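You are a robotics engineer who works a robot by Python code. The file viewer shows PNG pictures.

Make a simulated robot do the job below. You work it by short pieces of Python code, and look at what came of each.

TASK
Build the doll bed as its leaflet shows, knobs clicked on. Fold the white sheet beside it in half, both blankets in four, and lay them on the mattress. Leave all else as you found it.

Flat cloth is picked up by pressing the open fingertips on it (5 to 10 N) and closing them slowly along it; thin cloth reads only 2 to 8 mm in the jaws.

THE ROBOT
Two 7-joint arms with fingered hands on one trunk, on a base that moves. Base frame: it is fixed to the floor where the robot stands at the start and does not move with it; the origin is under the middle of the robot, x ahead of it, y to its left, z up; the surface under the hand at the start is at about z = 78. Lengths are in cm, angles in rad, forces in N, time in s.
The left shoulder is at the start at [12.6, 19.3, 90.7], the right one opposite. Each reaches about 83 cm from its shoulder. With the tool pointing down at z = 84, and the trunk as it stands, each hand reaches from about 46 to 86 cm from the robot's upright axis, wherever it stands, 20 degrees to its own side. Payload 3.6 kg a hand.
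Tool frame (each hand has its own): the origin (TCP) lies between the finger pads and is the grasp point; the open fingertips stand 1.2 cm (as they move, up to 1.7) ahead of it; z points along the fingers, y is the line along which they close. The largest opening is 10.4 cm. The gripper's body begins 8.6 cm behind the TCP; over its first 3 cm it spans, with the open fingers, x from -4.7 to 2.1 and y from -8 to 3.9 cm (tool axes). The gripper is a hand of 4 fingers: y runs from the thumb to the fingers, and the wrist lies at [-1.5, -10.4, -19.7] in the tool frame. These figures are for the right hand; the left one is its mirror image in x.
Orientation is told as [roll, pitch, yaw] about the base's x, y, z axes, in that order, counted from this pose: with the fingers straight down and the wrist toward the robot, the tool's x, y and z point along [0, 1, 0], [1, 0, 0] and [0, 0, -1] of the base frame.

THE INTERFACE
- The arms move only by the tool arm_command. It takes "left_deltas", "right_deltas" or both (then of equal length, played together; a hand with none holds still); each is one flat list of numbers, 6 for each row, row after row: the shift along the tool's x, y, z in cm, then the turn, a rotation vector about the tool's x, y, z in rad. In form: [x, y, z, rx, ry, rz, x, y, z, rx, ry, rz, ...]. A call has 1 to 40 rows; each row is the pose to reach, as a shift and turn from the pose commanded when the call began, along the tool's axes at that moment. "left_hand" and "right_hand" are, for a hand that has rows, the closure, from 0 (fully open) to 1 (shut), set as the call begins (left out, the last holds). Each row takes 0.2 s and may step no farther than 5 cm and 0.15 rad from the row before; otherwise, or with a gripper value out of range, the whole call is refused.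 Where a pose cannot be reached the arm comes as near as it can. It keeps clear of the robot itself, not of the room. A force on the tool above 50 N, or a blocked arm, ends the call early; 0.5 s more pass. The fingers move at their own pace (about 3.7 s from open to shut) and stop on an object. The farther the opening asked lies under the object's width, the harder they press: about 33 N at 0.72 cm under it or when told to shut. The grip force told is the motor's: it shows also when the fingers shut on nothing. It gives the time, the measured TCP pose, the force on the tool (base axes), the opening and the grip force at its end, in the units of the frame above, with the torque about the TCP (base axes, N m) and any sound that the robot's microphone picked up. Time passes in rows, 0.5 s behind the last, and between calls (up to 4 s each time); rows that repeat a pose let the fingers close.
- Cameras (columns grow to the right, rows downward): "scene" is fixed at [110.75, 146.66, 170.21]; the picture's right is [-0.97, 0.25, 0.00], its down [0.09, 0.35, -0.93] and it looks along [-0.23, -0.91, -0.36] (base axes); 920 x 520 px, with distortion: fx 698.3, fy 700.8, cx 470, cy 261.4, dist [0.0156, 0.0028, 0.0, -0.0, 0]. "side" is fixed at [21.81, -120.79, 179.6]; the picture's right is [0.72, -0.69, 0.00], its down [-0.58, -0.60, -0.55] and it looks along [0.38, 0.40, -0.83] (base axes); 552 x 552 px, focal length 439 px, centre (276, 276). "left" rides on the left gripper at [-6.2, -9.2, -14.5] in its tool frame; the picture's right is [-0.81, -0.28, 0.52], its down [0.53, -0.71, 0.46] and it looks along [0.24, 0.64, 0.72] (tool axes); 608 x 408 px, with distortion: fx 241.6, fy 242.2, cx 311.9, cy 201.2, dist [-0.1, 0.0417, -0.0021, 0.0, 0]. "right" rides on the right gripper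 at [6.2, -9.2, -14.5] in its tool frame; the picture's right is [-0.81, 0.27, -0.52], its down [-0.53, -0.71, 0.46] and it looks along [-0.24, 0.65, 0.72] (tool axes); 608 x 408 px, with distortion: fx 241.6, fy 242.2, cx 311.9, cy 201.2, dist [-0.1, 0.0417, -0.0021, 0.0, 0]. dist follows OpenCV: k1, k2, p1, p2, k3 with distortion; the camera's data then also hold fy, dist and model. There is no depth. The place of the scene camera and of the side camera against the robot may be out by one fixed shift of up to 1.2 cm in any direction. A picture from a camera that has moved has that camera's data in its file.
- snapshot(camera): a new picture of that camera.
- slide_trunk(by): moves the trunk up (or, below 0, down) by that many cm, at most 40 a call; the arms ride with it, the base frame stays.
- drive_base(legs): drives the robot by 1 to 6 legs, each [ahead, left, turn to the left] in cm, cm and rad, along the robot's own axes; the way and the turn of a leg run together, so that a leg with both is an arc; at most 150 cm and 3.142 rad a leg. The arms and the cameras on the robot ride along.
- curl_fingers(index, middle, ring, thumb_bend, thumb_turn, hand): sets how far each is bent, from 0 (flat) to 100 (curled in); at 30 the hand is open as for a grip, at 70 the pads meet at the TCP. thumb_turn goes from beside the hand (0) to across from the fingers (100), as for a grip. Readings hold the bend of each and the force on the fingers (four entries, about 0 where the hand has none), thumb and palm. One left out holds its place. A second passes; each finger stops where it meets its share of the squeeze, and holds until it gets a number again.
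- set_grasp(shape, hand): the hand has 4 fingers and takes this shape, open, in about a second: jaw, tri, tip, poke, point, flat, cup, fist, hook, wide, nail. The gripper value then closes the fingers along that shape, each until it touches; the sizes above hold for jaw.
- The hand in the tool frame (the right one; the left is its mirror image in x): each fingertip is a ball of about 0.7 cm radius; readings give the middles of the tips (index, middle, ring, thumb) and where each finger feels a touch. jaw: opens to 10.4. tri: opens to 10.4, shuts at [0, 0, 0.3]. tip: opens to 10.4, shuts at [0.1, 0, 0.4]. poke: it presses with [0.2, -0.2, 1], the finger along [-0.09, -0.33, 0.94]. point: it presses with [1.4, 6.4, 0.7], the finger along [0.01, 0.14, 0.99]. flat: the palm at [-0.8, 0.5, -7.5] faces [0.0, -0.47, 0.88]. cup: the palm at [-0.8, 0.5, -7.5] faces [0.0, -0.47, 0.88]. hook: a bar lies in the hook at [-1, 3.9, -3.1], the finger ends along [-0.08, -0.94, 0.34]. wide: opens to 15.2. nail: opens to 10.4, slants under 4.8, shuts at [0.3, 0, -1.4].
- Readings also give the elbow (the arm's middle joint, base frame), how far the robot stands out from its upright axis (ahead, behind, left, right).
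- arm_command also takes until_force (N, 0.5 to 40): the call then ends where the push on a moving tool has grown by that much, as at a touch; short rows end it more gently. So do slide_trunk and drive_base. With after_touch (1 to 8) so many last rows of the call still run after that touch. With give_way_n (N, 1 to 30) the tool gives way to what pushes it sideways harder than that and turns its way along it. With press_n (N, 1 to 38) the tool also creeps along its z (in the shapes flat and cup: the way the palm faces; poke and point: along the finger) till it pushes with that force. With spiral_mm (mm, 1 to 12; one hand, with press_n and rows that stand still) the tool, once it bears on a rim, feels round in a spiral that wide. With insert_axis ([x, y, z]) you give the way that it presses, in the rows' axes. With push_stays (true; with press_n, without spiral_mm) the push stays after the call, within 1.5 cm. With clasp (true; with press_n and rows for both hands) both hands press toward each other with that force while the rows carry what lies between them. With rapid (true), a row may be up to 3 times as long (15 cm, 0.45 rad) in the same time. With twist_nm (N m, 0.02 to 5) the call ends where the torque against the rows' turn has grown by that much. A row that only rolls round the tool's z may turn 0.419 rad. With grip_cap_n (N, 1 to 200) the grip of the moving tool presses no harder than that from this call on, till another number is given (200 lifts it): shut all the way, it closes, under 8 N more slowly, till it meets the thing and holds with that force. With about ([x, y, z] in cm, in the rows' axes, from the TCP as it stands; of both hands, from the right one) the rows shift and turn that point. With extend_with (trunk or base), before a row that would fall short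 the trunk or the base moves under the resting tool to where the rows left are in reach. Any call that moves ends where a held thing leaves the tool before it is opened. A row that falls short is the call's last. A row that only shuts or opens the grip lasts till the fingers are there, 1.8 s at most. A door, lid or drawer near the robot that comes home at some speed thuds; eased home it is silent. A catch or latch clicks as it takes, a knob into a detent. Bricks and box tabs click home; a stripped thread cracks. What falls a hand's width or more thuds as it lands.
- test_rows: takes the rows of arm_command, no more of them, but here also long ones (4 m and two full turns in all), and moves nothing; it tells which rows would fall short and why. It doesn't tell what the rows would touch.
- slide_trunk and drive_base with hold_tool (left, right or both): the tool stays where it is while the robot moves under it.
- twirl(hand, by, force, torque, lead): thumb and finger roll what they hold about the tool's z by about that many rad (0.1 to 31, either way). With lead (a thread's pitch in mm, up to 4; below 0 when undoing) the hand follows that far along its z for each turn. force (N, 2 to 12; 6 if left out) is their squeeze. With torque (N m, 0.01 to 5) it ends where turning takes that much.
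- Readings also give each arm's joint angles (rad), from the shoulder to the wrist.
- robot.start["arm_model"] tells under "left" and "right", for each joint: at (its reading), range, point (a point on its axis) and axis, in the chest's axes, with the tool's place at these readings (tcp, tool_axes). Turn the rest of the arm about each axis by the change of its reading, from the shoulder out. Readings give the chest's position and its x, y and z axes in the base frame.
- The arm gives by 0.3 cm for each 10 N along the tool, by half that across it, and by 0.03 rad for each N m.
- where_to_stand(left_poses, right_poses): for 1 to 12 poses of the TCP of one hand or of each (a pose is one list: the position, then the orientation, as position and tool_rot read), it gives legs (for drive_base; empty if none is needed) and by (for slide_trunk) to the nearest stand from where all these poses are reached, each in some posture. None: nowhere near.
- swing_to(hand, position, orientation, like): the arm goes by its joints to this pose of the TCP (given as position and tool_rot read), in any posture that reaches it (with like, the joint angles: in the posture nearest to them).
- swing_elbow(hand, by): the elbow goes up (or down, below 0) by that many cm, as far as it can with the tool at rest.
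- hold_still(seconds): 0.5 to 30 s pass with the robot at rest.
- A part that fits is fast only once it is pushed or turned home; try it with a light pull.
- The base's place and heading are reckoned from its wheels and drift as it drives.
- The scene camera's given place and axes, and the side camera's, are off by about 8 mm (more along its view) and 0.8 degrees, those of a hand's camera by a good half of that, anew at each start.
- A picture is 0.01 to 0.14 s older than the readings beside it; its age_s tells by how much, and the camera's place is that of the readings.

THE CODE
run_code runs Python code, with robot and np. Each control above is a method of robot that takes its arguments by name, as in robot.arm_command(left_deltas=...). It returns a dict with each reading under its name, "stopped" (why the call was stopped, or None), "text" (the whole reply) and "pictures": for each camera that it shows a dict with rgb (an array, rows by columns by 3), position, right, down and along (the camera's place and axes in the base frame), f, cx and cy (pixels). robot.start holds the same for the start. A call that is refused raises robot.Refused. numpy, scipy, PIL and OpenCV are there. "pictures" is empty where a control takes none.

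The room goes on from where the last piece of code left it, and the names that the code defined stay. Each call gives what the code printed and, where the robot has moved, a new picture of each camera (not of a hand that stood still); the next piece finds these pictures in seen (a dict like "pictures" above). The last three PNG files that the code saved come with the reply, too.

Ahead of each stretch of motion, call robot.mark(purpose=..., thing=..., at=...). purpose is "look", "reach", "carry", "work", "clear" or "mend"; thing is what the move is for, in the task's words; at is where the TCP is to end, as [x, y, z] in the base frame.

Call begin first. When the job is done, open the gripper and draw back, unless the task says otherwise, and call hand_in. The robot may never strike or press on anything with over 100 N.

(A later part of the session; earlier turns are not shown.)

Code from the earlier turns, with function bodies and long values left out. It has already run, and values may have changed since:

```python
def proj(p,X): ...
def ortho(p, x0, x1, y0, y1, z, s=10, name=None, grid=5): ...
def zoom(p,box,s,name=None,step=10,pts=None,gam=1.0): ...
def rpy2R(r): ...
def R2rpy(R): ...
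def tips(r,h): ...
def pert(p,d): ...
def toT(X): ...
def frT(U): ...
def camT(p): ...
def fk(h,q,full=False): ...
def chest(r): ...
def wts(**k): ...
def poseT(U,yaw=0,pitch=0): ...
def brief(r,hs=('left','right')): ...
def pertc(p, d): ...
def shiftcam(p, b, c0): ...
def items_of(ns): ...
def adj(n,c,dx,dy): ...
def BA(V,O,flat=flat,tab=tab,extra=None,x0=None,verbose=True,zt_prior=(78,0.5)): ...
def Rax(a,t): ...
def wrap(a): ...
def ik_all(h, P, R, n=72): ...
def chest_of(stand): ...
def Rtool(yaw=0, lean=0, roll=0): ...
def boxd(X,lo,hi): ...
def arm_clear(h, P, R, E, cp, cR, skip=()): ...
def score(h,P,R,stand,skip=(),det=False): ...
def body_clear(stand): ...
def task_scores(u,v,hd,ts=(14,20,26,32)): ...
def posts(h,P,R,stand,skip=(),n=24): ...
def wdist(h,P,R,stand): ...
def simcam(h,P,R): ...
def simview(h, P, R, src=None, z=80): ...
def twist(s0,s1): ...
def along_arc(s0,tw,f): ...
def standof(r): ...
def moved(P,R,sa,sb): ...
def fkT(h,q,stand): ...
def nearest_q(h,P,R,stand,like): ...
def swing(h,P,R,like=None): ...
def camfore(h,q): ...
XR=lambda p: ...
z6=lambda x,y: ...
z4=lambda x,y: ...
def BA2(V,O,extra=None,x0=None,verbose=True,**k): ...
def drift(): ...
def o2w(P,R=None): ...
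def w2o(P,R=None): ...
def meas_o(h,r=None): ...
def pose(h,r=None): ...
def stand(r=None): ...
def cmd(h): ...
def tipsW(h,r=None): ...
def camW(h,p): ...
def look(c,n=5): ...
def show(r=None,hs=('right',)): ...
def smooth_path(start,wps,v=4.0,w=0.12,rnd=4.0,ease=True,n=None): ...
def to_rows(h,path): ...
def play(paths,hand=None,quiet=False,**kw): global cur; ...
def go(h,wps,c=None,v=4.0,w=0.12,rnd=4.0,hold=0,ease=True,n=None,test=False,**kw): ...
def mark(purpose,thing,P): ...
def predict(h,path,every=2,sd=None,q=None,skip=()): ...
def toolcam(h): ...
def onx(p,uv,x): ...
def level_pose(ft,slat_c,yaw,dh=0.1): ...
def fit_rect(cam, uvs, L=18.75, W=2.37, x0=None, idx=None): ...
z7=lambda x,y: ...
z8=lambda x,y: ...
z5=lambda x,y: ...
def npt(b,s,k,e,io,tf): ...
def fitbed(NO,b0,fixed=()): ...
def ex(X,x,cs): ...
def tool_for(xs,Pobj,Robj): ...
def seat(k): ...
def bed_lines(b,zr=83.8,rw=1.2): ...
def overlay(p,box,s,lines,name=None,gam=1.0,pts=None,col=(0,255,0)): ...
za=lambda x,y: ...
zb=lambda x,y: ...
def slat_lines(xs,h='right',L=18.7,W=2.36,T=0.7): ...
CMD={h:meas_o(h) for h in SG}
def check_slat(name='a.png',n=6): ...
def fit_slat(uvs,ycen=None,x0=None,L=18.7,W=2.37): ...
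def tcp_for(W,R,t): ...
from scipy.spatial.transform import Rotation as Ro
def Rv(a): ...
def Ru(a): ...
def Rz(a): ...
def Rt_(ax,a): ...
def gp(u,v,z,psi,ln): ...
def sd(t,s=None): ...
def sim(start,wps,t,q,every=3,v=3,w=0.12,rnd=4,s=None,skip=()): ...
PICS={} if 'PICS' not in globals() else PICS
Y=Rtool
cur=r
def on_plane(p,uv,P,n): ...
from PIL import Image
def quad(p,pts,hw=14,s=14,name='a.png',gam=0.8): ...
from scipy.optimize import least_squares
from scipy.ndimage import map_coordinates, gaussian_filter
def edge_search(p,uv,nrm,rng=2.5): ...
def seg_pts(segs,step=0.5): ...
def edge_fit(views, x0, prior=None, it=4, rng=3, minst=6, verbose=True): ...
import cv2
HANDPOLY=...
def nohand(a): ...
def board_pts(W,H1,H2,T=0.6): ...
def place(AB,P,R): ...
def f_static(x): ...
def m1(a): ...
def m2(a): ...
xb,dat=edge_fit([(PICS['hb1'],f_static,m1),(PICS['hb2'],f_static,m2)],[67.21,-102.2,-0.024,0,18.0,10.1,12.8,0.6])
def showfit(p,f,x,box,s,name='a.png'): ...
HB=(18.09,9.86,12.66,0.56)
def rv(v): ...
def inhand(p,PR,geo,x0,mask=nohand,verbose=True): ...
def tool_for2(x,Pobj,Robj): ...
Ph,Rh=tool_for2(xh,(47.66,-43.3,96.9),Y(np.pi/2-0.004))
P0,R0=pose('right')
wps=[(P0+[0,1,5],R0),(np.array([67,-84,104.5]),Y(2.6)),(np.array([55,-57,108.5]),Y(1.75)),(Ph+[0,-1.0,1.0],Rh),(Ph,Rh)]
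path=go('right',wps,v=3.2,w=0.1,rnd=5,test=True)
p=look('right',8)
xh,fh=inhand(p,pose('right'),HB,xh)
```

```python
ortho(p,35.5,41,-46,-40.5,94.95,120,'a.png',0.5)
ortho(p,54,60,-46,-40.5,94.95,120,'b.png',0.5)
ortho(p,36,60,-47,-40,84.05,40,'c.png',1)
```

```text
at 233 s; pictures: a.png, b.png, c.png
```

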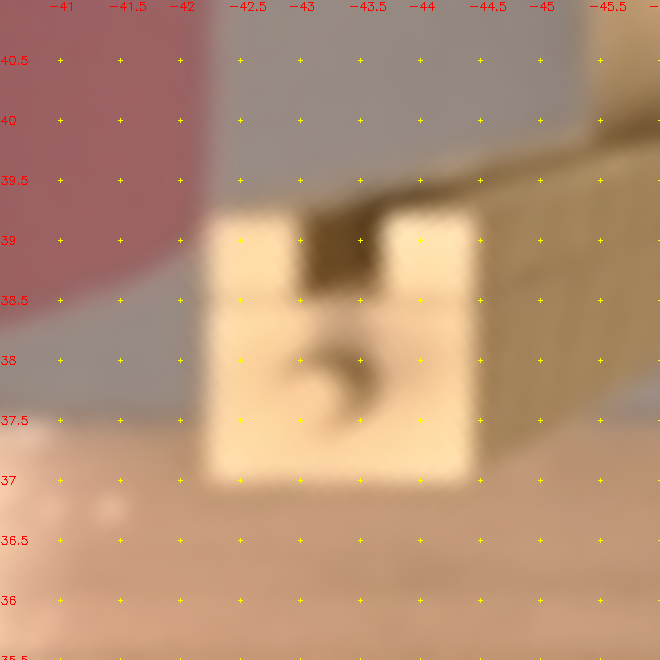

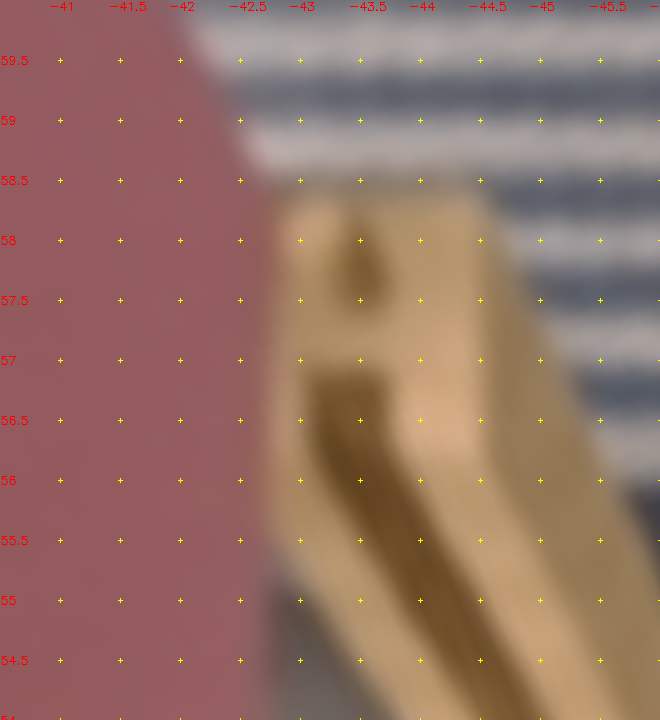

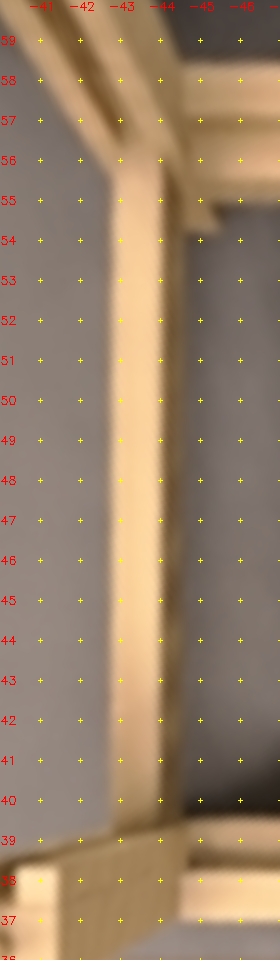

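```python
SL=np.array([47.72,-43.365]); Rb=Y(np.pi/2-0.004)
Ph,Rh=tool_for2(xh,(SL[0],SL[1],95.35),Rb)
CMD['right']=meas_o('right')
r=go('right',[(Ph+[0,0,0.6],Rh),(Ph,Rh)],v=0.5,rnd=0.3)
def board_report(geo,x0,ztop,box=(160,170,400,345),orth=None):
    global p,xh
    p=look('right',8); P,R=pose('right')
    xh,fh=inhand(p,(P,R),geo,x0)
    Rb_=R@rv(xh[3:]); Pb=P+R@xh[:3]
    print('bottom ends',Pb+Rb_@[9.04,0,0],Pb+Rb_@[-9.04,0,0],'top',Pb+Rb_@[0,0,-10])
    if orth:
        ortho(p,orth[0]-3,orth[0]+2.5,orth[2]-2.5,orth[2]+2.5,ztop,110,'_a.png',0.5)
        ortho(p,orth[1]-3,orth[1]+2.5,orth[2]-2.5,orth[2]+2.5,ztop,110,'_b.png',0.5)
        a=Image.open('_a.png');b=Image.open('_b.png');M=Image.new('RGB',(a.size[0]*2,a.size[1]));M.paste(a,(0,0));M.paste(b,(a.size[0],0));M.save('a.png')
        import os; os.remove('_a.png'); os.remove('_b.png')
    return Pb,Rb_
Pb,Rb_=board_report(HB,xh,94.95,orth=(39,57,-43.5))
```

```text
t 234.6 stopped: None | trunk 23.7
 right P [ 47.68 -43.24 105.96] rpy [0.019 0.024 1.612] F [ 0.23  0.45 -0.1 ] Tq [-0.11  0.03  0.02] w 0.00 g 15.0 ff [14.0, 0.4, 2.7, 0.0, 17.1, 0.0]
   q [ 2.4  -0.26 -1.64  0.99  1.79 -1.    0.23] elb [ 53.99 -81.65 123.7 ] camfore [-2.5  9.1]
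  > right_touch: [[0.51, 0.01, 0.47], [-0.94, 0.04, 0.32], [-2.65, -0.1, -0.04], [0.01, -0.62, 0.33]]
  > right joints allow a turn about the tool's z of: [0.524, -0.349]
  > stops so far: 1
fit [-0.272, 0.018, 10.624, -0.022, -0.021, 0.043] rms 0.37 n 91 sd [0.022, 0.012, 0.029, 0.001, 0.004, 0.002]
bottom ends [ 38.72 -43.45  95.31] [ 56.8  -43.49  95.36] top [ 47.73 -43.44 105.33]
at 235 s; pictures: scene, right, side, a.png
```

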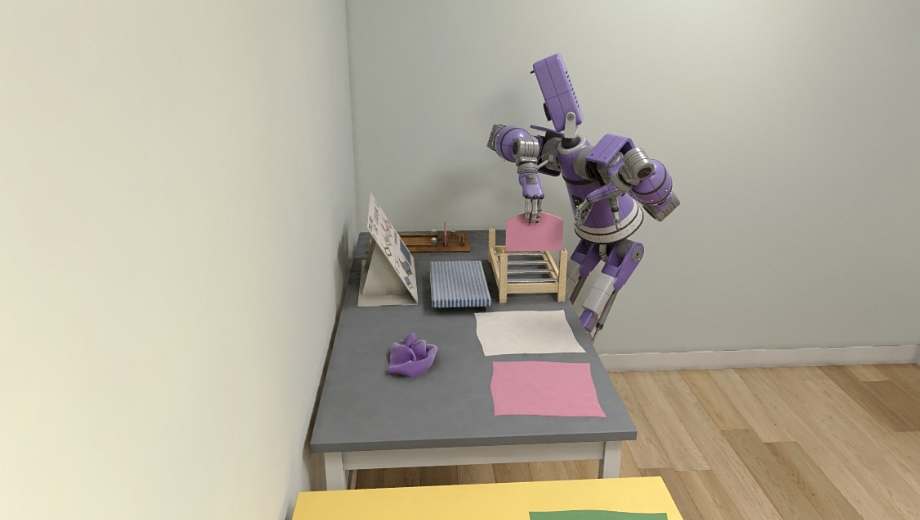

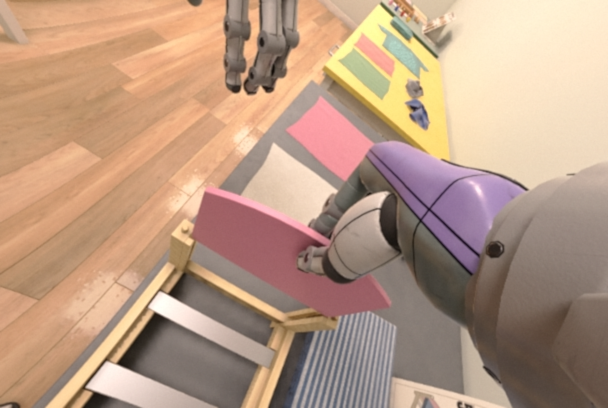

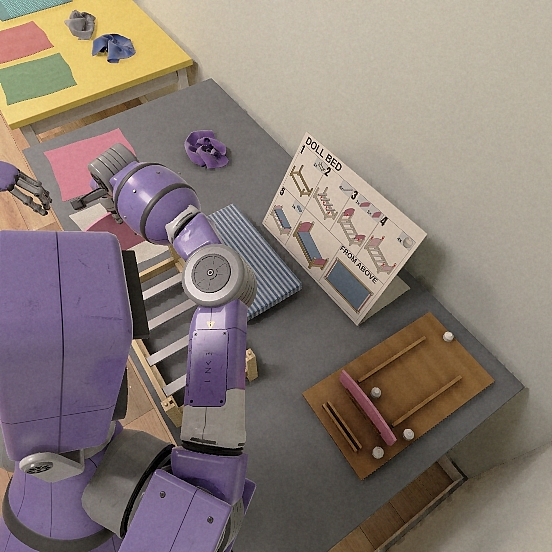

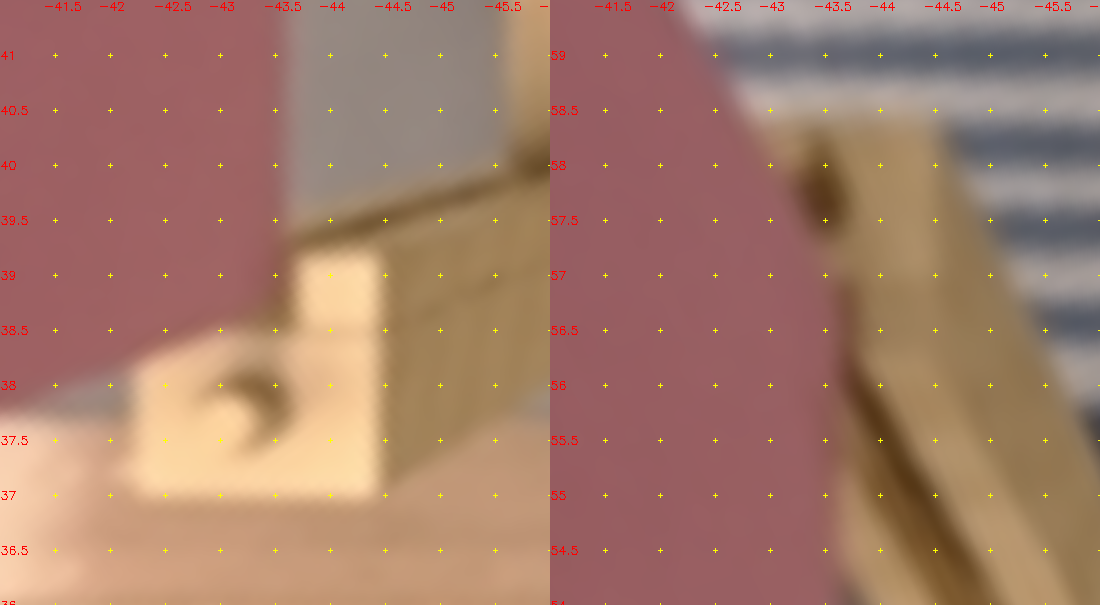

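```python
Pc,Rc=cmd('right'); print(Pc,pose('right')[0])
dlt=np.array([-0.04,0.115,0])
mark('work','headboard',Pc+[0,0,-11.3])
r=go('right',[(Pc+dlt+[0,0,-0.1],Rc),(Pc+dlt+[0,0,-2.0],Rc)],v=0.2,rnd=0.02,ease=False,until_force=2.5)
Pb,Rb_=board_report(HB,xh,94.95,orth=(39,57,-43.5))
```

```text
[ 47.69 -43.17 106.  ] [ 47.68 -43.24 105.96]
t 237.2 stopped: None | trunk 23.6
 right P [ 47.68 -43.1  104.03] rpy [0.019 0.024 1.611] F [0.15 0.33 0.  ] Tq [-0.09  0.01  0.01] w 0.00 g 14.9 ff [13.9, 0.3, 2.6, 0.1, 16.8, 0.0]
   q [ 2.35 -0.26 -1.62  1.01  1.71 -1.    0.26] elb [ 54.49 -81.57 122.1 ] camfore [-2.6  9.1]
  > right_touch: [[0.53, 0.16, 0.43], [-1.11, 0.07, 0.4], [-2.74, -0.09, -0.17], [0.05, -0.55, 0.32]]
  > right joints allow a turn about the tool's z of: [0.524, -0.349]
  > stops so far: 1
fit [-0.363, -0.001, 10.608, -0.021, -0.028, 0.04] rms 0.46 n 90 sd [0.029, 0.013, 0.031, 0.001, 0.005, 0.002]
bottom ends [ 38.81 -43.36  93.34] [ 56.89 -43.35  93.5 ] top [ 47.76 -43.32 103.42]
at 237 s; pictures: scene, right, side, a.png
```

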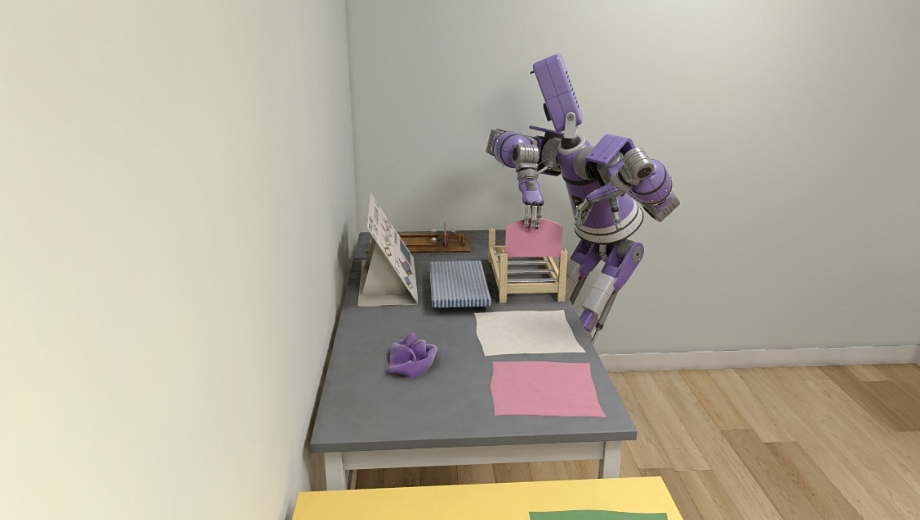

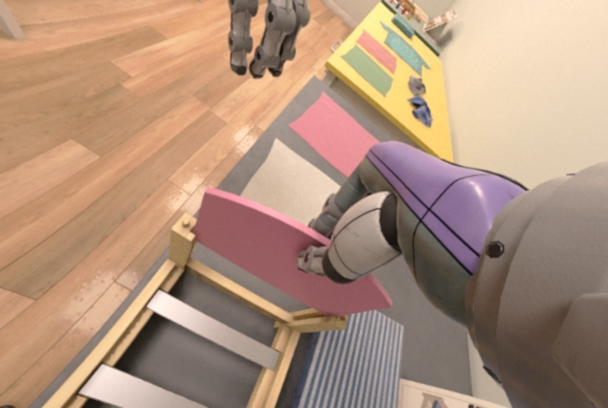

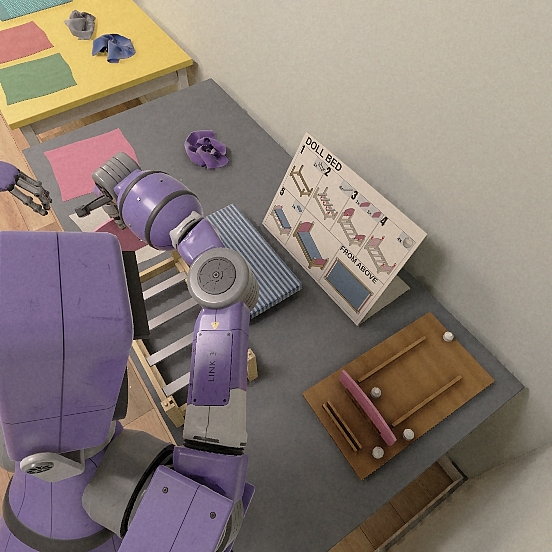

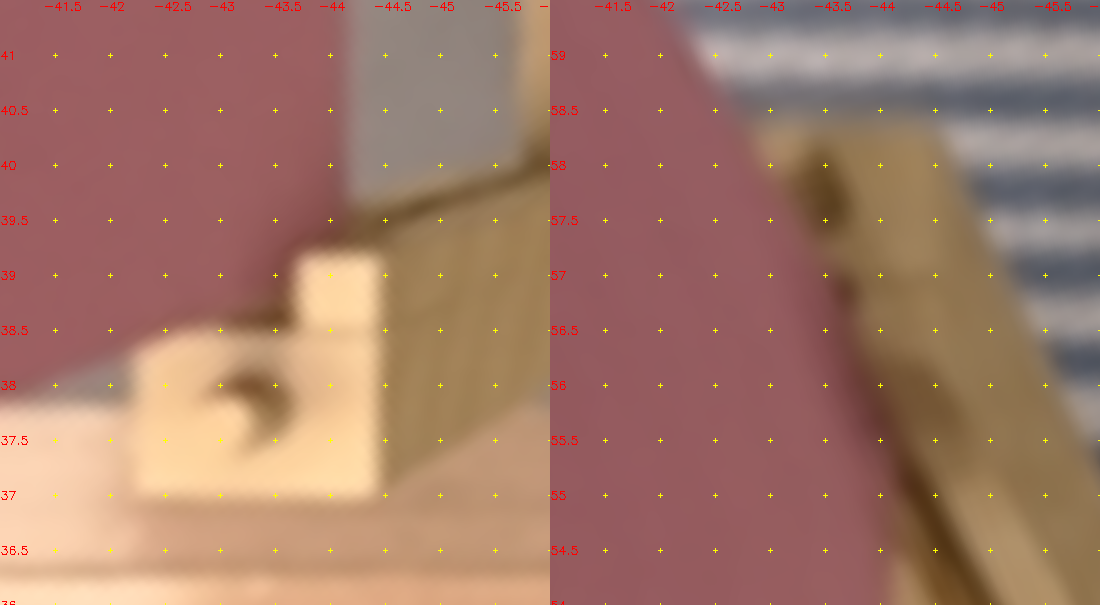

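```python
Pc,Rc=cmd('right')
r=go('right',[(Pc+[-0.04,-0.03,-10.0],Rc)],v=0.5,ease=False,until_force=4)
Pb,Rb_=board_report(HB,xh,94.95)
zoom(p,(140,140,440,380),4,'a.png',step=10,gam=0.8)
ps=look('scene',8); zoom(ps,(480,205,590,310),9,'b.png',step=5)
```

```text
t 242.0 stopped: stopped in row 21 (right hand): the force on the tool changed by as much as was asked; the commanded pose now lies on the row's line, as far along as the tool got | trunk 23.7
 right P [ 47.65 -43.19  94.68] rpy [0.019 0.024 1.611] F [0.15 0.33 1.7 ] Tq [-0.09  0.04 -0.01] w 0.00 g 15.3 ff [13.5, 2.1, 1.6, 0.1, 17.3, 0.0]
   q [ 2.12 -0.24 -1.62  1.08  1.46 -0.93  0.33] elb [ 55.67 -81.36 115.6 ] camfore [-3.4  8.8]
  > right_touch: [[0.62, 0.11, 0.47], [-1.12, 0.02, 0.25], [-2.81, -0.09, -0.03], [0.02, -0.59, 0.34]]
  > right joints allow a turn about the tool's z of: [0.524, -0.524]
  > stops so far: 1
  > stopped in row 21 (right hand): the force on the tool changed by as much as was asked; the commanded pose now lies on the row's line, as far along as the tool got
fit [-0.561, -0.213, 10.0, -0.031, -0.019, 0.047] rms 0.63 n 91 sd [0.022, 0.014, 0.036, 0.001, 0.004, 0.002]
bottom ends [ 39.   -43.57  84.68] [ 57.08 -43.68  84.68] top [ 48.04 -43.69  94.68]
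at 242 s; pictures: scene, right, side, a.png, b.png
```

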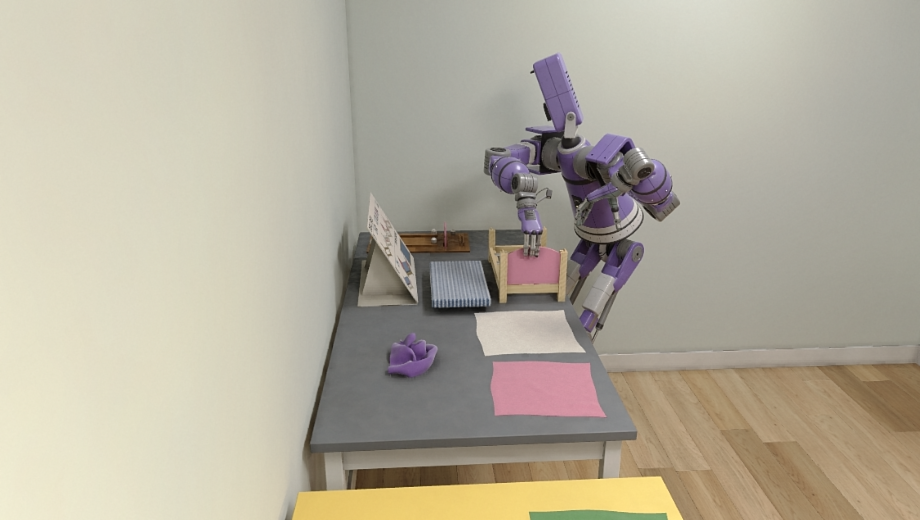

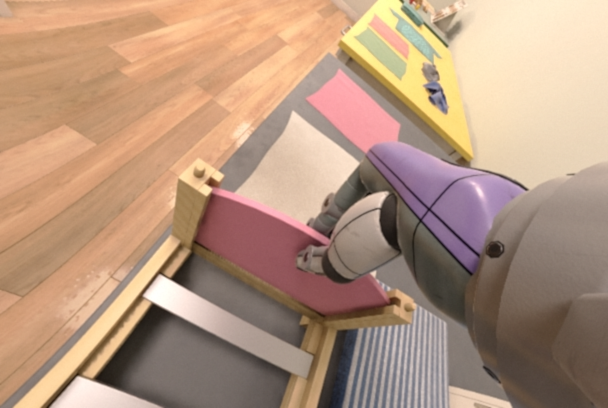

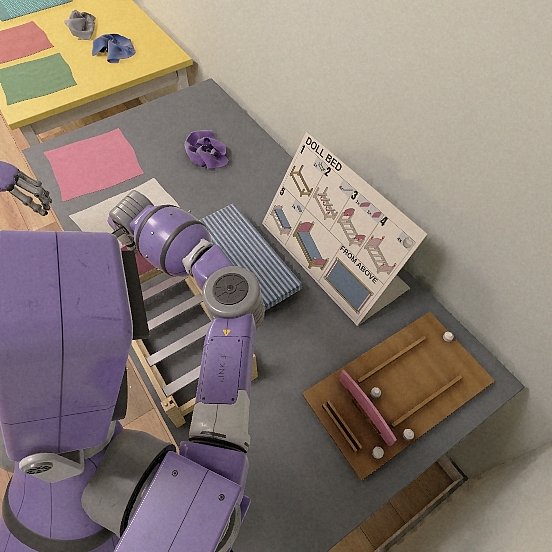

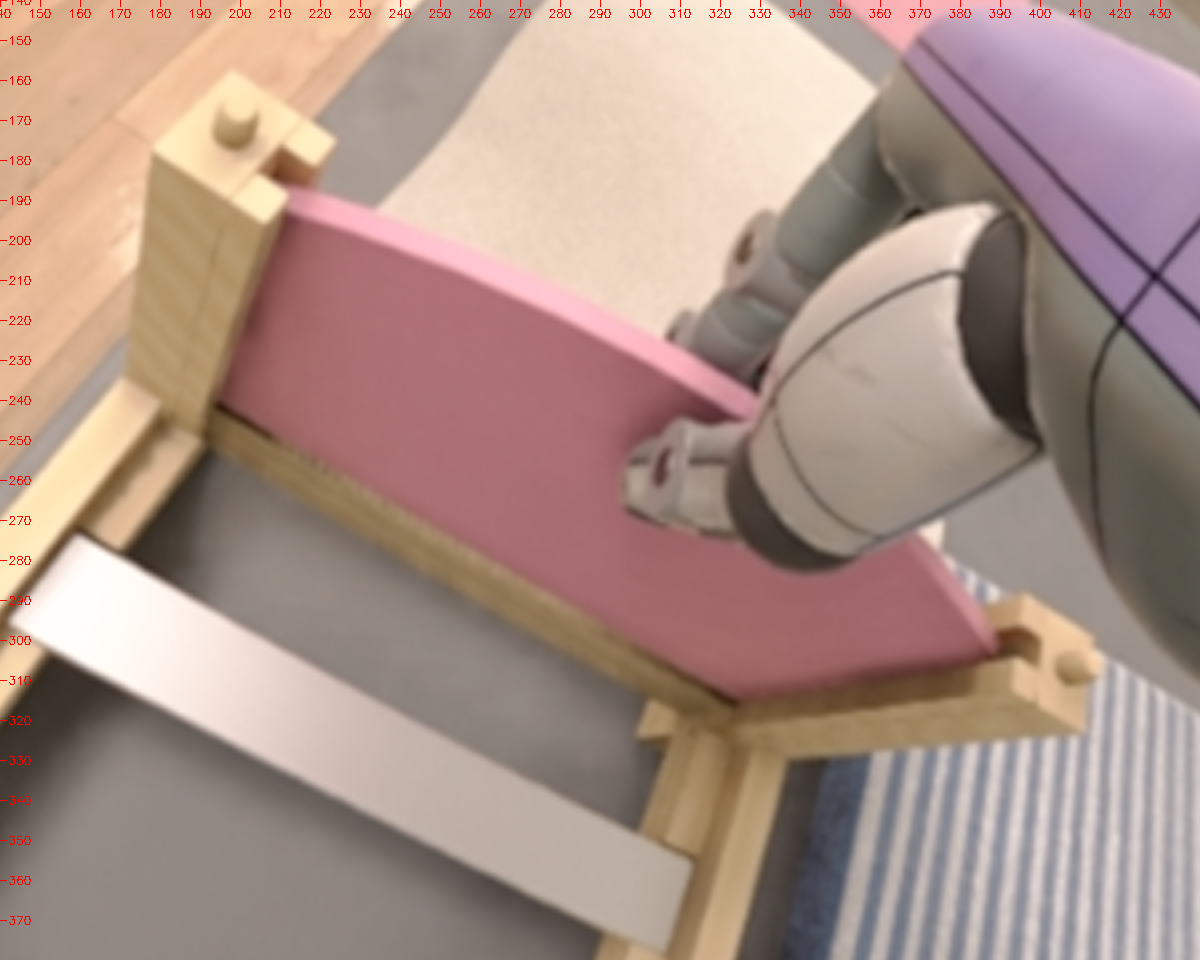

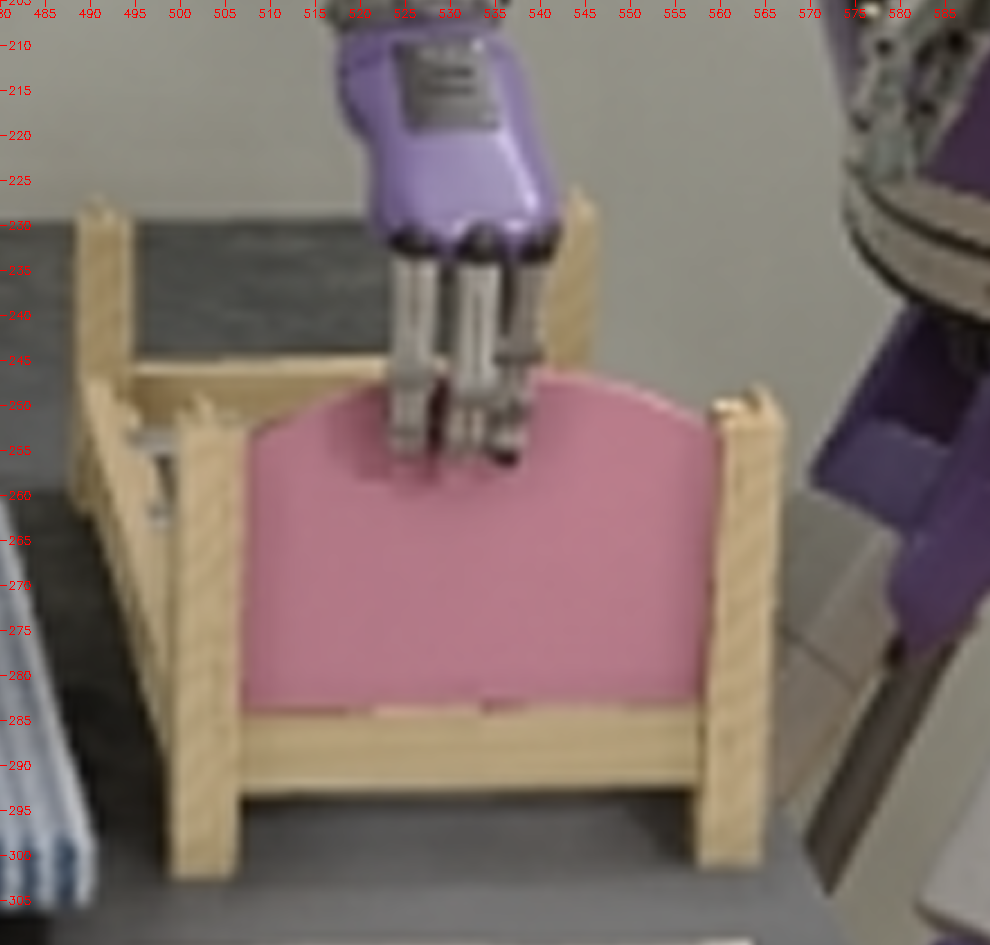

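```python
PICS['hb6']=p
CMD['right']=meas_o('right'); P0,R0=pose('right')
mark('clear','headboard',P0+[0,0,5])
r=play({'right':[(P0,R0)]*3+[(P0+[0,0,0.8],R0),(P0+[0,0,2.4],R0),(P0+[0,-0.1,4.4],R0)]},{'right':0.7},quiet=True)
Rg=Y(np.pi-0.028); G=np.array([73.70,-102.35,84.3])
mark('reach','footboard',G)
wps=[(P0+[0.5,-1,6.5],R0),(np.array([66,-80,99.]),Y(2.4)),(G+[-0.5,2,9],Rg),(G+[0,0,4.5],Rg)]
path=go('right',wps,v=4,rnd=4,test=True); predict('right',path,every=3)
r=go('right',wps,v=4,rnd=4)
p=look('right',8); PICS['fb1']=p
zoom(p,(140,160,420,380),4,'a.png',step=10,gam=0.8)
```

```text
23 every row is in reach
right fingertips at the last pose, as now bent (base frame): [[52.6, -115.4, 88.4], [52.9, -113.7, 88.4], [53.2, -112.2, 88.8], [57.3, -115.8, 88.5]]
0 [ 47.75 -43.47  99.49] [ 2.16 -0.26 -1.56  1.01  1.53 -1.    0.26] elb [ 54.62 -81.9  117.96] room 13.9 self 1.4 dq 0.06 cam [-2.7  9.1]
3 [ 50.36 -48.61 100.91] [ 2.16 -0.04 -1.52  1.27  1.56 -1.03  0.2 ] elb [ 59.39 -86.56 118.3 ] room 15.6 self 2.8 dq 0.13 cam [-2.1  9.2]
6 [ 55.39 -58.72 100.3 ] [ 2.11  0.31 -1.48  1.57  1.71 -1.05 -0.12] elb [ 64.96 -96.07 116.77] room 18.8 self 6.5 dq 0.12 cam [0.2 9.5]
9 [ 60.44 -68.83  99.68] [ 2.02  0.6  -1.39  1.7   1.89 -1.19 -0.54] elb [  66.79 -105.07  114.59] room 16.6 self 10.1 dq 0.15 cam [3.5 8.8]
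12 [ 65.47 -78.95  99.06] [ 1.96  0.84 -1.32  1.69  2.06 -1.39 -0.98] elb [  66.23 -112.43  113.45] room 14.1 self 12.9 dq 0.14 cam [6.6 6.8]
15 [ 69.07 -88.67  96.57] [ 1.92  0.98 -1.34  1.59  2.15 -1.66 -1.48] elb [  65.04 -116.77  112.91] room 9.7 self 14.5 dq 0.16 cam [8.3 4.5]
18 [ 72.49 -98.35  93.86] [ 1.86  1.07 -1.33  1.47  2.06 -1.93 -1.97] elb [  63.87 -119.52  112.14] room 7.0 self 15.4 dq 0.17 cam [7.7 5.5]
21 [  73.65 -102.17   89.21] [ 1.78  1.11 -1.37  1.42  1.97 -1.91 -2.18] elb [  63.13 -120.76  110.96] room 5.7 self 15.8 dq 0.03 cam [6.5 6.9]
22 [  73.7  -102.35   88.8 ] [ 1.77  1.11 -1.36  1.42  1.97 -1.91 -2.19] elb [  63.08 -120.82  110.82] room 5.7 self 15.8 dq 0.01 cam [6.4 6.9]
t 249.7 stopped: None | trunk 23.6
 right P [  73.65 -102.33   88.81] rpy [-0.002 -0.002  3.109] F [-0.2  -0.03  0.6 ] Tq [ 0.01 -0.07  0.  ] w 3.21 g 0.1 ff [0.0, 0.0, 0.0, 0.0, 0.0, 0.0]
   q [ 1.79  1.15 -1.34  1.45  1.97 -1.91 -2.19] elb [  63.03 -120.99  110.7 ] camfore [6.5 6.9]
  > right joints allow a turn about the tool's z of: [4.712, -1.047]
  > stops so far: 1
at 250 s; pictures: scene, right, side, a.png
```

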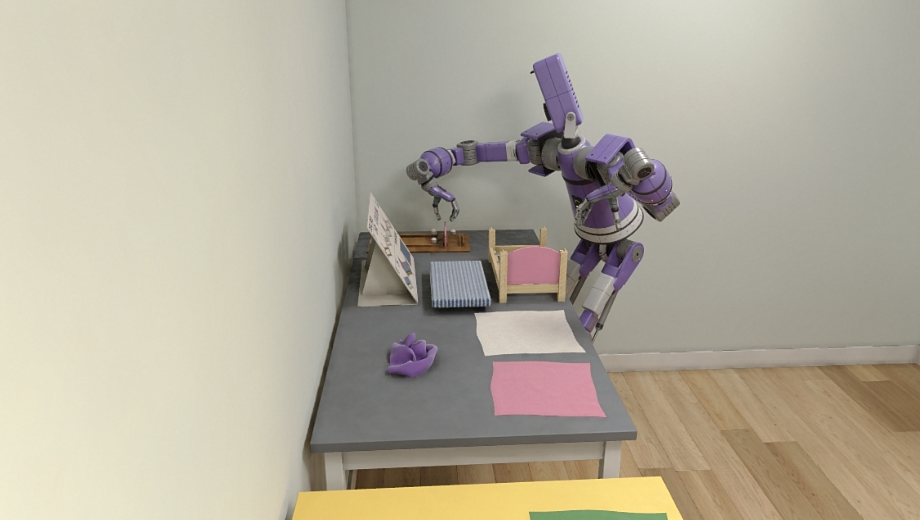

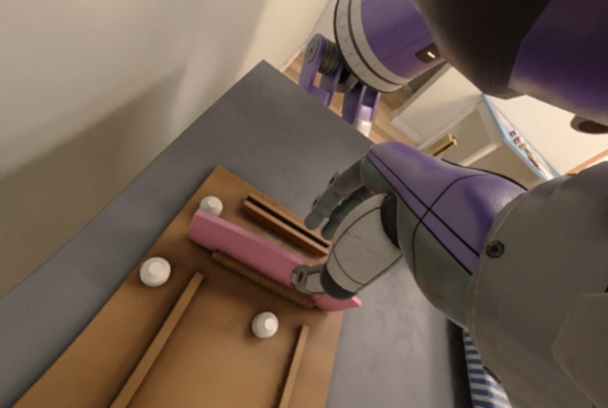

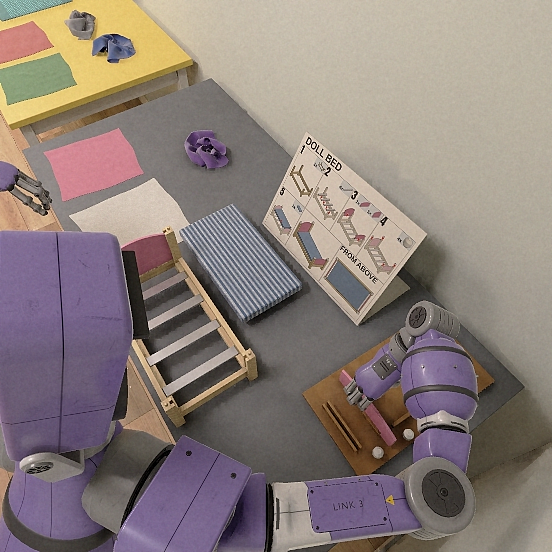

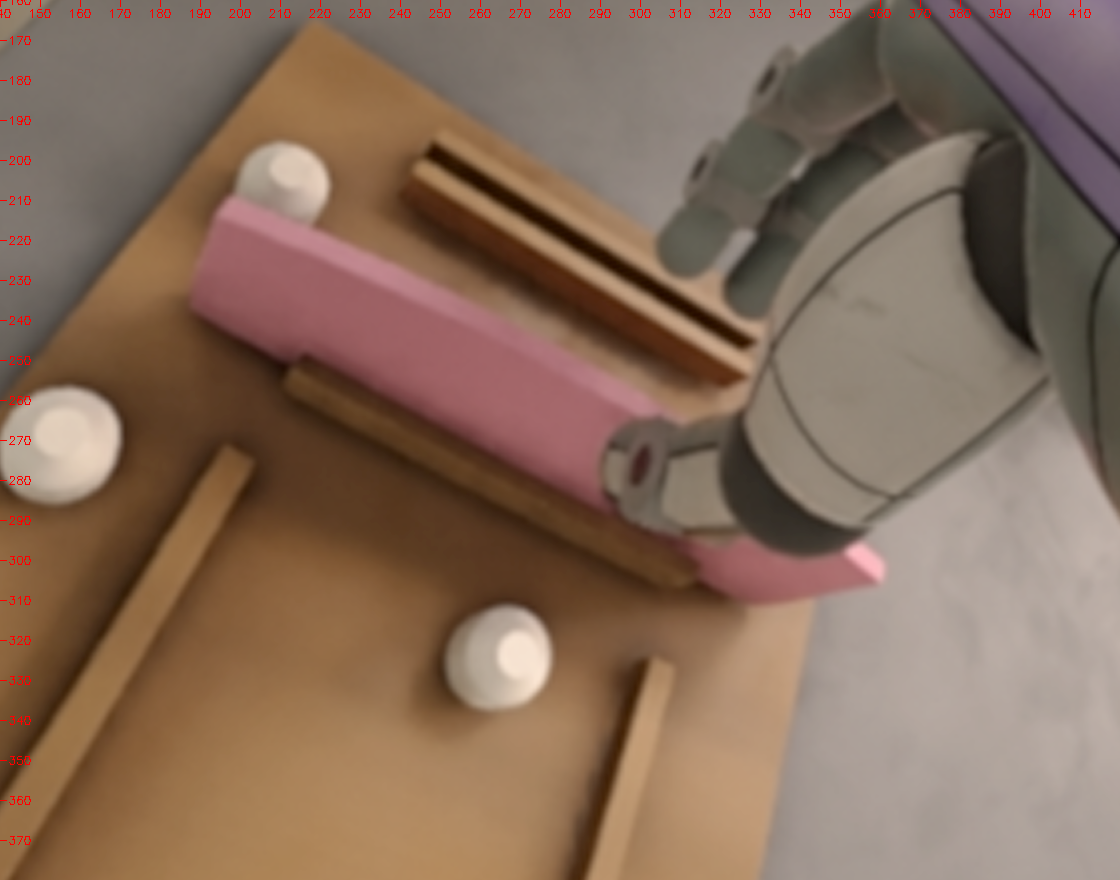

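```python
def m3(a): return m2(a)&~((a[:,0]>286)&(a[:,0]<352)&(a[:,1]>258)&(a[:,1]<301))
def m4(a): return (a[:,1]>285)&(a[:,1]<375)&~((a[:,0]>168)&(a[:,0]<270)&(a[:,1]-311>(a[:,0]-168)*0.46))
xf,dat=edge_fit([(PICS['fb1'],f_static,m3)],[73.72,-102.35,-0.028,0,18.09,5.4,7.4,0.56],prior=lambda x:[(x[4]-18.09)/0.03,(x[7]-0.56)/0.02,x[3]/0.004])
showfit(PICS['fb1'],f_static,xf,(175,190,375,325),5,'b.png')
CMD['right']=meas_o('right')
Rg=Y(np.pi+xf[2]); G=np.array([xf[0]+0.25,xf[1]+0.1,78.85+xf[6]-1.9]); print(G)
if abs(G[0]-73.95)<0.4 and abs(G[2]-84.4)<0.7:
    r=go('right',[(G+[0,0,2],Rg),(G,Rg)],c=0.8,v=1.2,rnd=1)
    PICS['fb2']=look('right',6)
    P,R=cmd('right')
    r=play({'right':[(P,R)]*5},{'right':1.0},grip_cap_n=15)
    mark('carry','footboard',(47.6,-80.5,97))
    r=go('right',[(P+[0,0,4],R)],v=0.9)
    p=look('right',8); PICS['fb3']=p
    zoom(p,(160,160,420,350),4.5,'a.png',step=10,gam=0.8)
```

```text
fit [73.712, -102.354, -0.024, 0.0, 18.088, 5.407, 7.062, 0.555] rms 0.15 n 63 sd [0.013, 0.011, 0.001, 0.002, 0.012, 0.045, 0.042, 0.008]
[  73.96 -102.25   84.01]
t 251.2 stopped: None | trunk 23.6
 right P [  73.99 -102.27   84.02] rpy [-0.002 -0.002  3.117] F [0.06 0.21 0.3 ] Tq [-0.03 -0.01  0.  ] w 2.01 g 0.1 ff [0.0, 0.0, 0.0, 0.0, 0.1, 0.1]
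   q [ 1.7   1.1  -1.36  1.38  1.92 -1.83 -2.26] elb [  63.27 -120.03  108.9 ] camfore [5.7 7.5]
  > right joints allow a turn about the tool's z of: [2.094, -1.047]
  > stops so far: 1
t 253.4 stopped: None | trunk 23.6
 right P [  73.94 -102.25   84.08] rpy [ 0.005 -0.002  3.121] F [-0.22  0.67  3.  ] Tq [0.02 0.04 0.07] w 0.00 g 14.8 ff [9.6, 2.0, 4.3, 0.0, 14.8, 0.0]
   q [ 1.7   1.1  -1.36  1.38  1.91 -1.84 -2.26] elb [  63.26 -119.93  108.9 ] camfore [5.8 7.5]
  > left_mean force: [0.24, -0.12, 0.13]
  > right_mean force: [-0.12, 0.37, 1.52]
  > right_touch: [[0.79, 0.08, 0.44], [-1.13, 0.02, 0.32], [-2.83, -0.06, 0.11], [0.03, -0.56, 0.29]]
  > right joints allow a turn about the tool's z of: [2.094, -1.047]
  > stops so far: 1
t 254.9 stopped: None | trunk 23.7
 right P [  73.95 -102.27   88.06] rpy [ 0.005 -0.002  3.119] F [0.15 0.33 0.1 ] Tq [-0.03  0.    0.01] w 0.00 g 14.9 ff [11.0, 1.4, 2.5, 0.1, 14.9, 0.0]
   q [ 1.78  1.13 -1.36  1.43  1.96 -1.9  -2.21] elb [  63.24 -120.44  110.5 ] camfore [6.3 7. ]
  > right_touch: [[0.57, 0.16, 0.53], [-1.04, -0.04, 0.36], [-2.69, -0.19, -0.03], [0.05, -0.45, 0.29]]
  > right joints allow a turn about the tool's z of: [4.712, -1.047]
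  > stops so far: 1
at 255 s; pictures: scene, right, side, b.png, a.png
```

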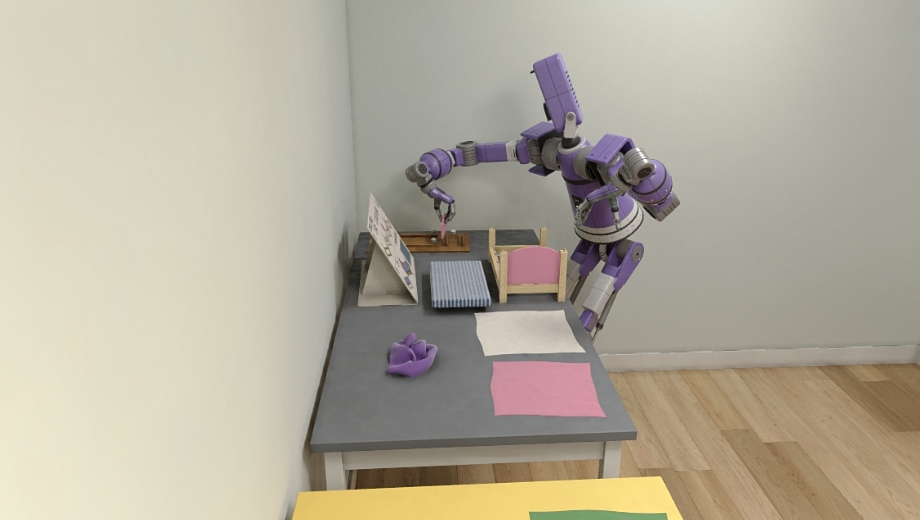

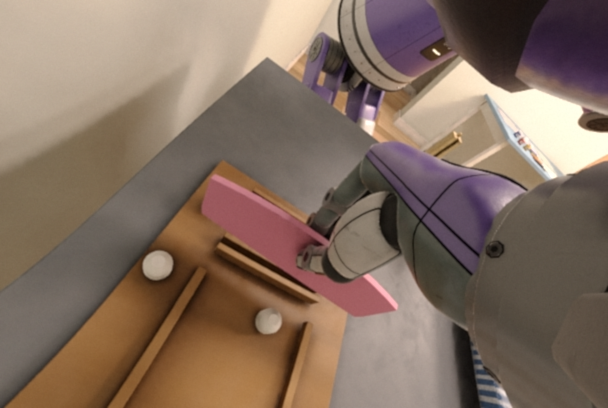

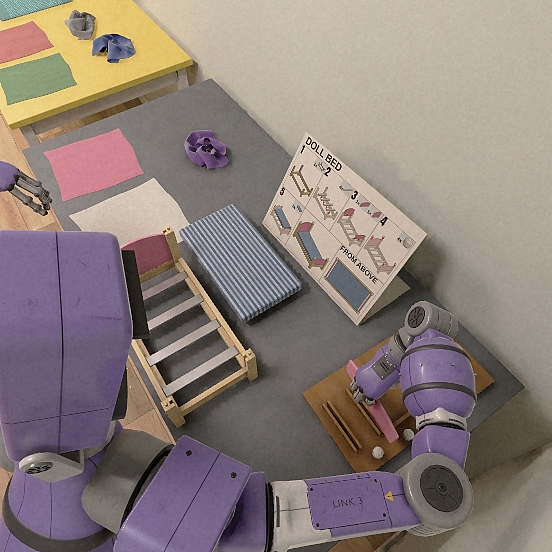

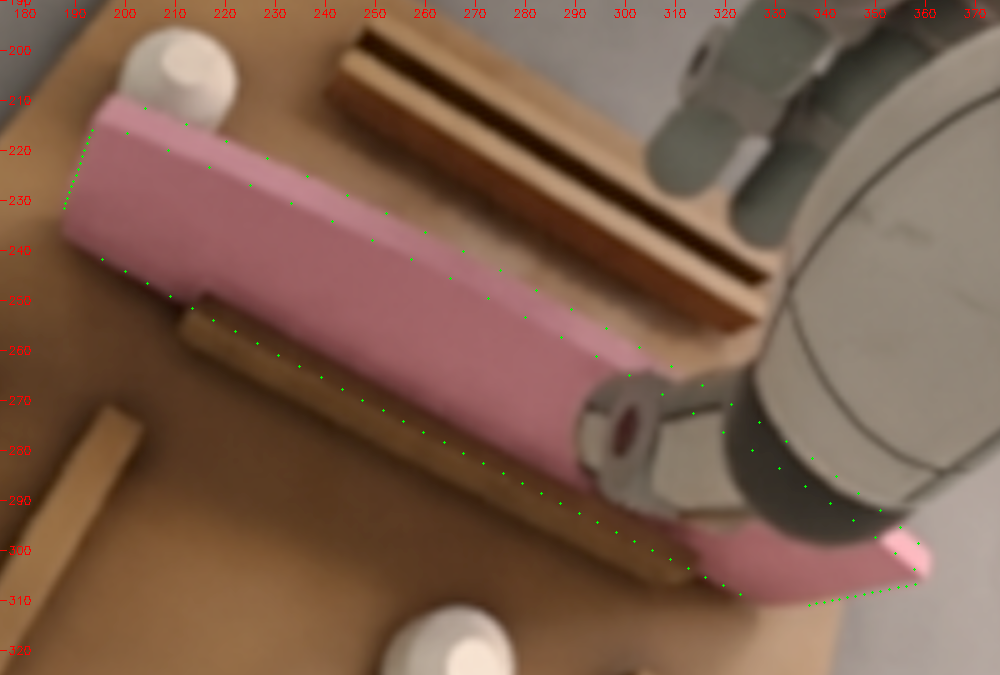

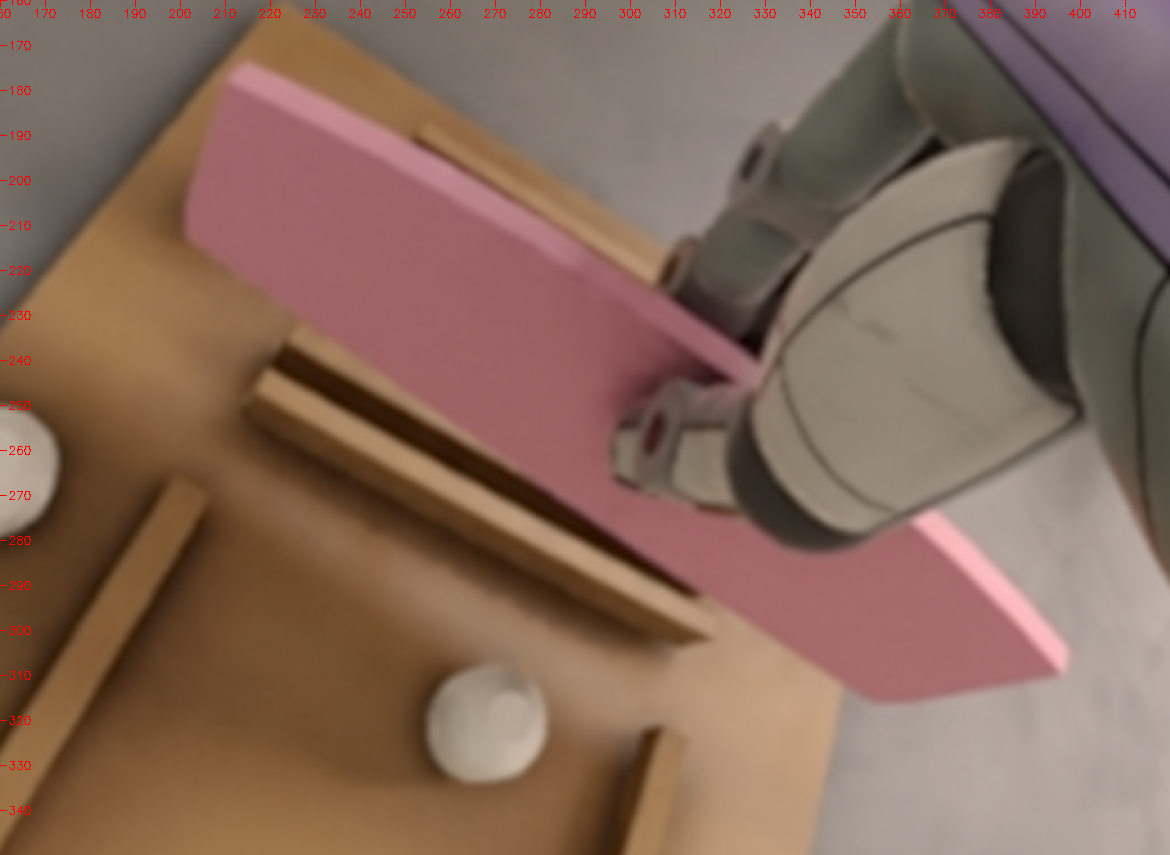

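```python
FB=(18.09,5.41,7.06,0.56)
best=None
xh,fh=inhand(p,pose('right'),FB,[0,-0.25,5.2,0,0,0.07])
xh,fh=inhand(p,pose('right'),FB,xh)
showfit(p,fh,xh,(190,160,410,330),5)
SLF=np.array([47.585,-80.572]); Rb=Y(1.5*np.pi-0.004)
Ph,Rh=tool_for2(xh,(SLF[0],SLF[1],92.4),Rb); print(Ph,R2rpy(Rh))
CMD['right']=meas_o('right'); P0,R0=pose('right')
wps=[(P0+[0,1,5],R0),(np.array([68,-86,100.]),Y(3.7)),(np.array([53,-79,99.8]),Y(4.6)),(Ph+[0.3,0,1.2],Rh),(Ph,Rh)]
path=go('right',wps,v=3.2,w=0.11,rnd=4,test=True); predict('right',path,every=3)
```

```text
fit [-0.067, -0.179, 5.297, 0.002, -0.031, 0.107] rms 0.49 n 85 sd [0.009, 0.016, 0.031, 0.003, 0.006, 0.003]
fit [-0.067, -0.178, 5.298, 0.002, -0.031, 0.107] rms 0.49 n 85 sd [0.009, 0.016, 0.031, 0.003, 0.006, 0.003]
[ 47.5  -80.74  97.7 ] [ 0.03 -0.   -1.47]
23 every row is in reach
right fingertips at the last pose, as now bent (base frame): [[33.4, -90.2, 97.2], [31.8, -90.1, 97.2], [30.0, -89.7, 97.5], [33.0, -88.6, 97.3]]
0 [  73.95 -102.2    88.42] [ 1.76  1.1  -1.36  1.39  1.96 -1.91 -2.2 ] elb [  63.27 -120.37  110.61] room 6.1 self 15.7 dq 0.03 cam [6.4 7. ]
3 [  73.72 -100.67   93.33] [ 1.88  1.08 -1.38  1.42  2.02 -1.99 -2.13] elb [  63.85 -119.63  112.48] room 6.9 self 15.5 dq 0.04 cam [7.  6.3]
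6 [ 70.71 -92.94  96.84] [ 2.09  0.88 -1.58  1.47  2.12 -2.   -2.16] elb [  66.   -113.59  115.74] room 12.9 self 13.2 dq 0.07 cam [6.9 6.5]
9 [ 67.47 -85.75  99.99] [ 2.25  0.63 -1.73  1.45  2.22 -2.   -2.27] elb [  66.42 -106.24  119.78] room 18.6 self 10.4 dq 0.07 cam [6.2 7.1]
12 [ 62.31 -83.35  99.92] [ 2.26  0.53 -1.71  1.61  2.2  -2.   -2.33] elb [  66.15 -103.13  120.28] room 17.9 self 9.2 dq 0.05 cam [5.9 7.4]
15 [ 57.15 -80.94  99.86] [ 2.29  0.39 -1.72  1.73  2.2  -1.99 -2.41] elb [ 65.14 -98.94 121.51] room 17.4 self 7.6 dq 0.05 cam [5.3 7.8]
18 [ 51.56 -79.48  99.55] [ 2.27  0.25 -1.66  1.86  2.16 -2.   -2.44] elb [ 63.72 -94.59 121.31] room 18.1 self 5.9 dq 0.07 cam [5.2 7.9]
21 [ 47.59 -80.74  98.05] [ 2.26  0.18 -1.66  2.01  2.14 -1.95 -2.38] elb [ 62.86 -92.56 120.95] room 16.4 self 5.1 dq 0.02 cam [5.4 7.8]
22 [ 47.5  -80.74  97.7 ] [ 2.25  0.18 -1.66  2.01  2.13 -1.95 -2.38] elb [ 62.87 -92.46 120.69] room 16.1 self 5.0 dq 0.01 cam [5.4 7.8]
at 255 s; pictures: scene, side, a.png
```

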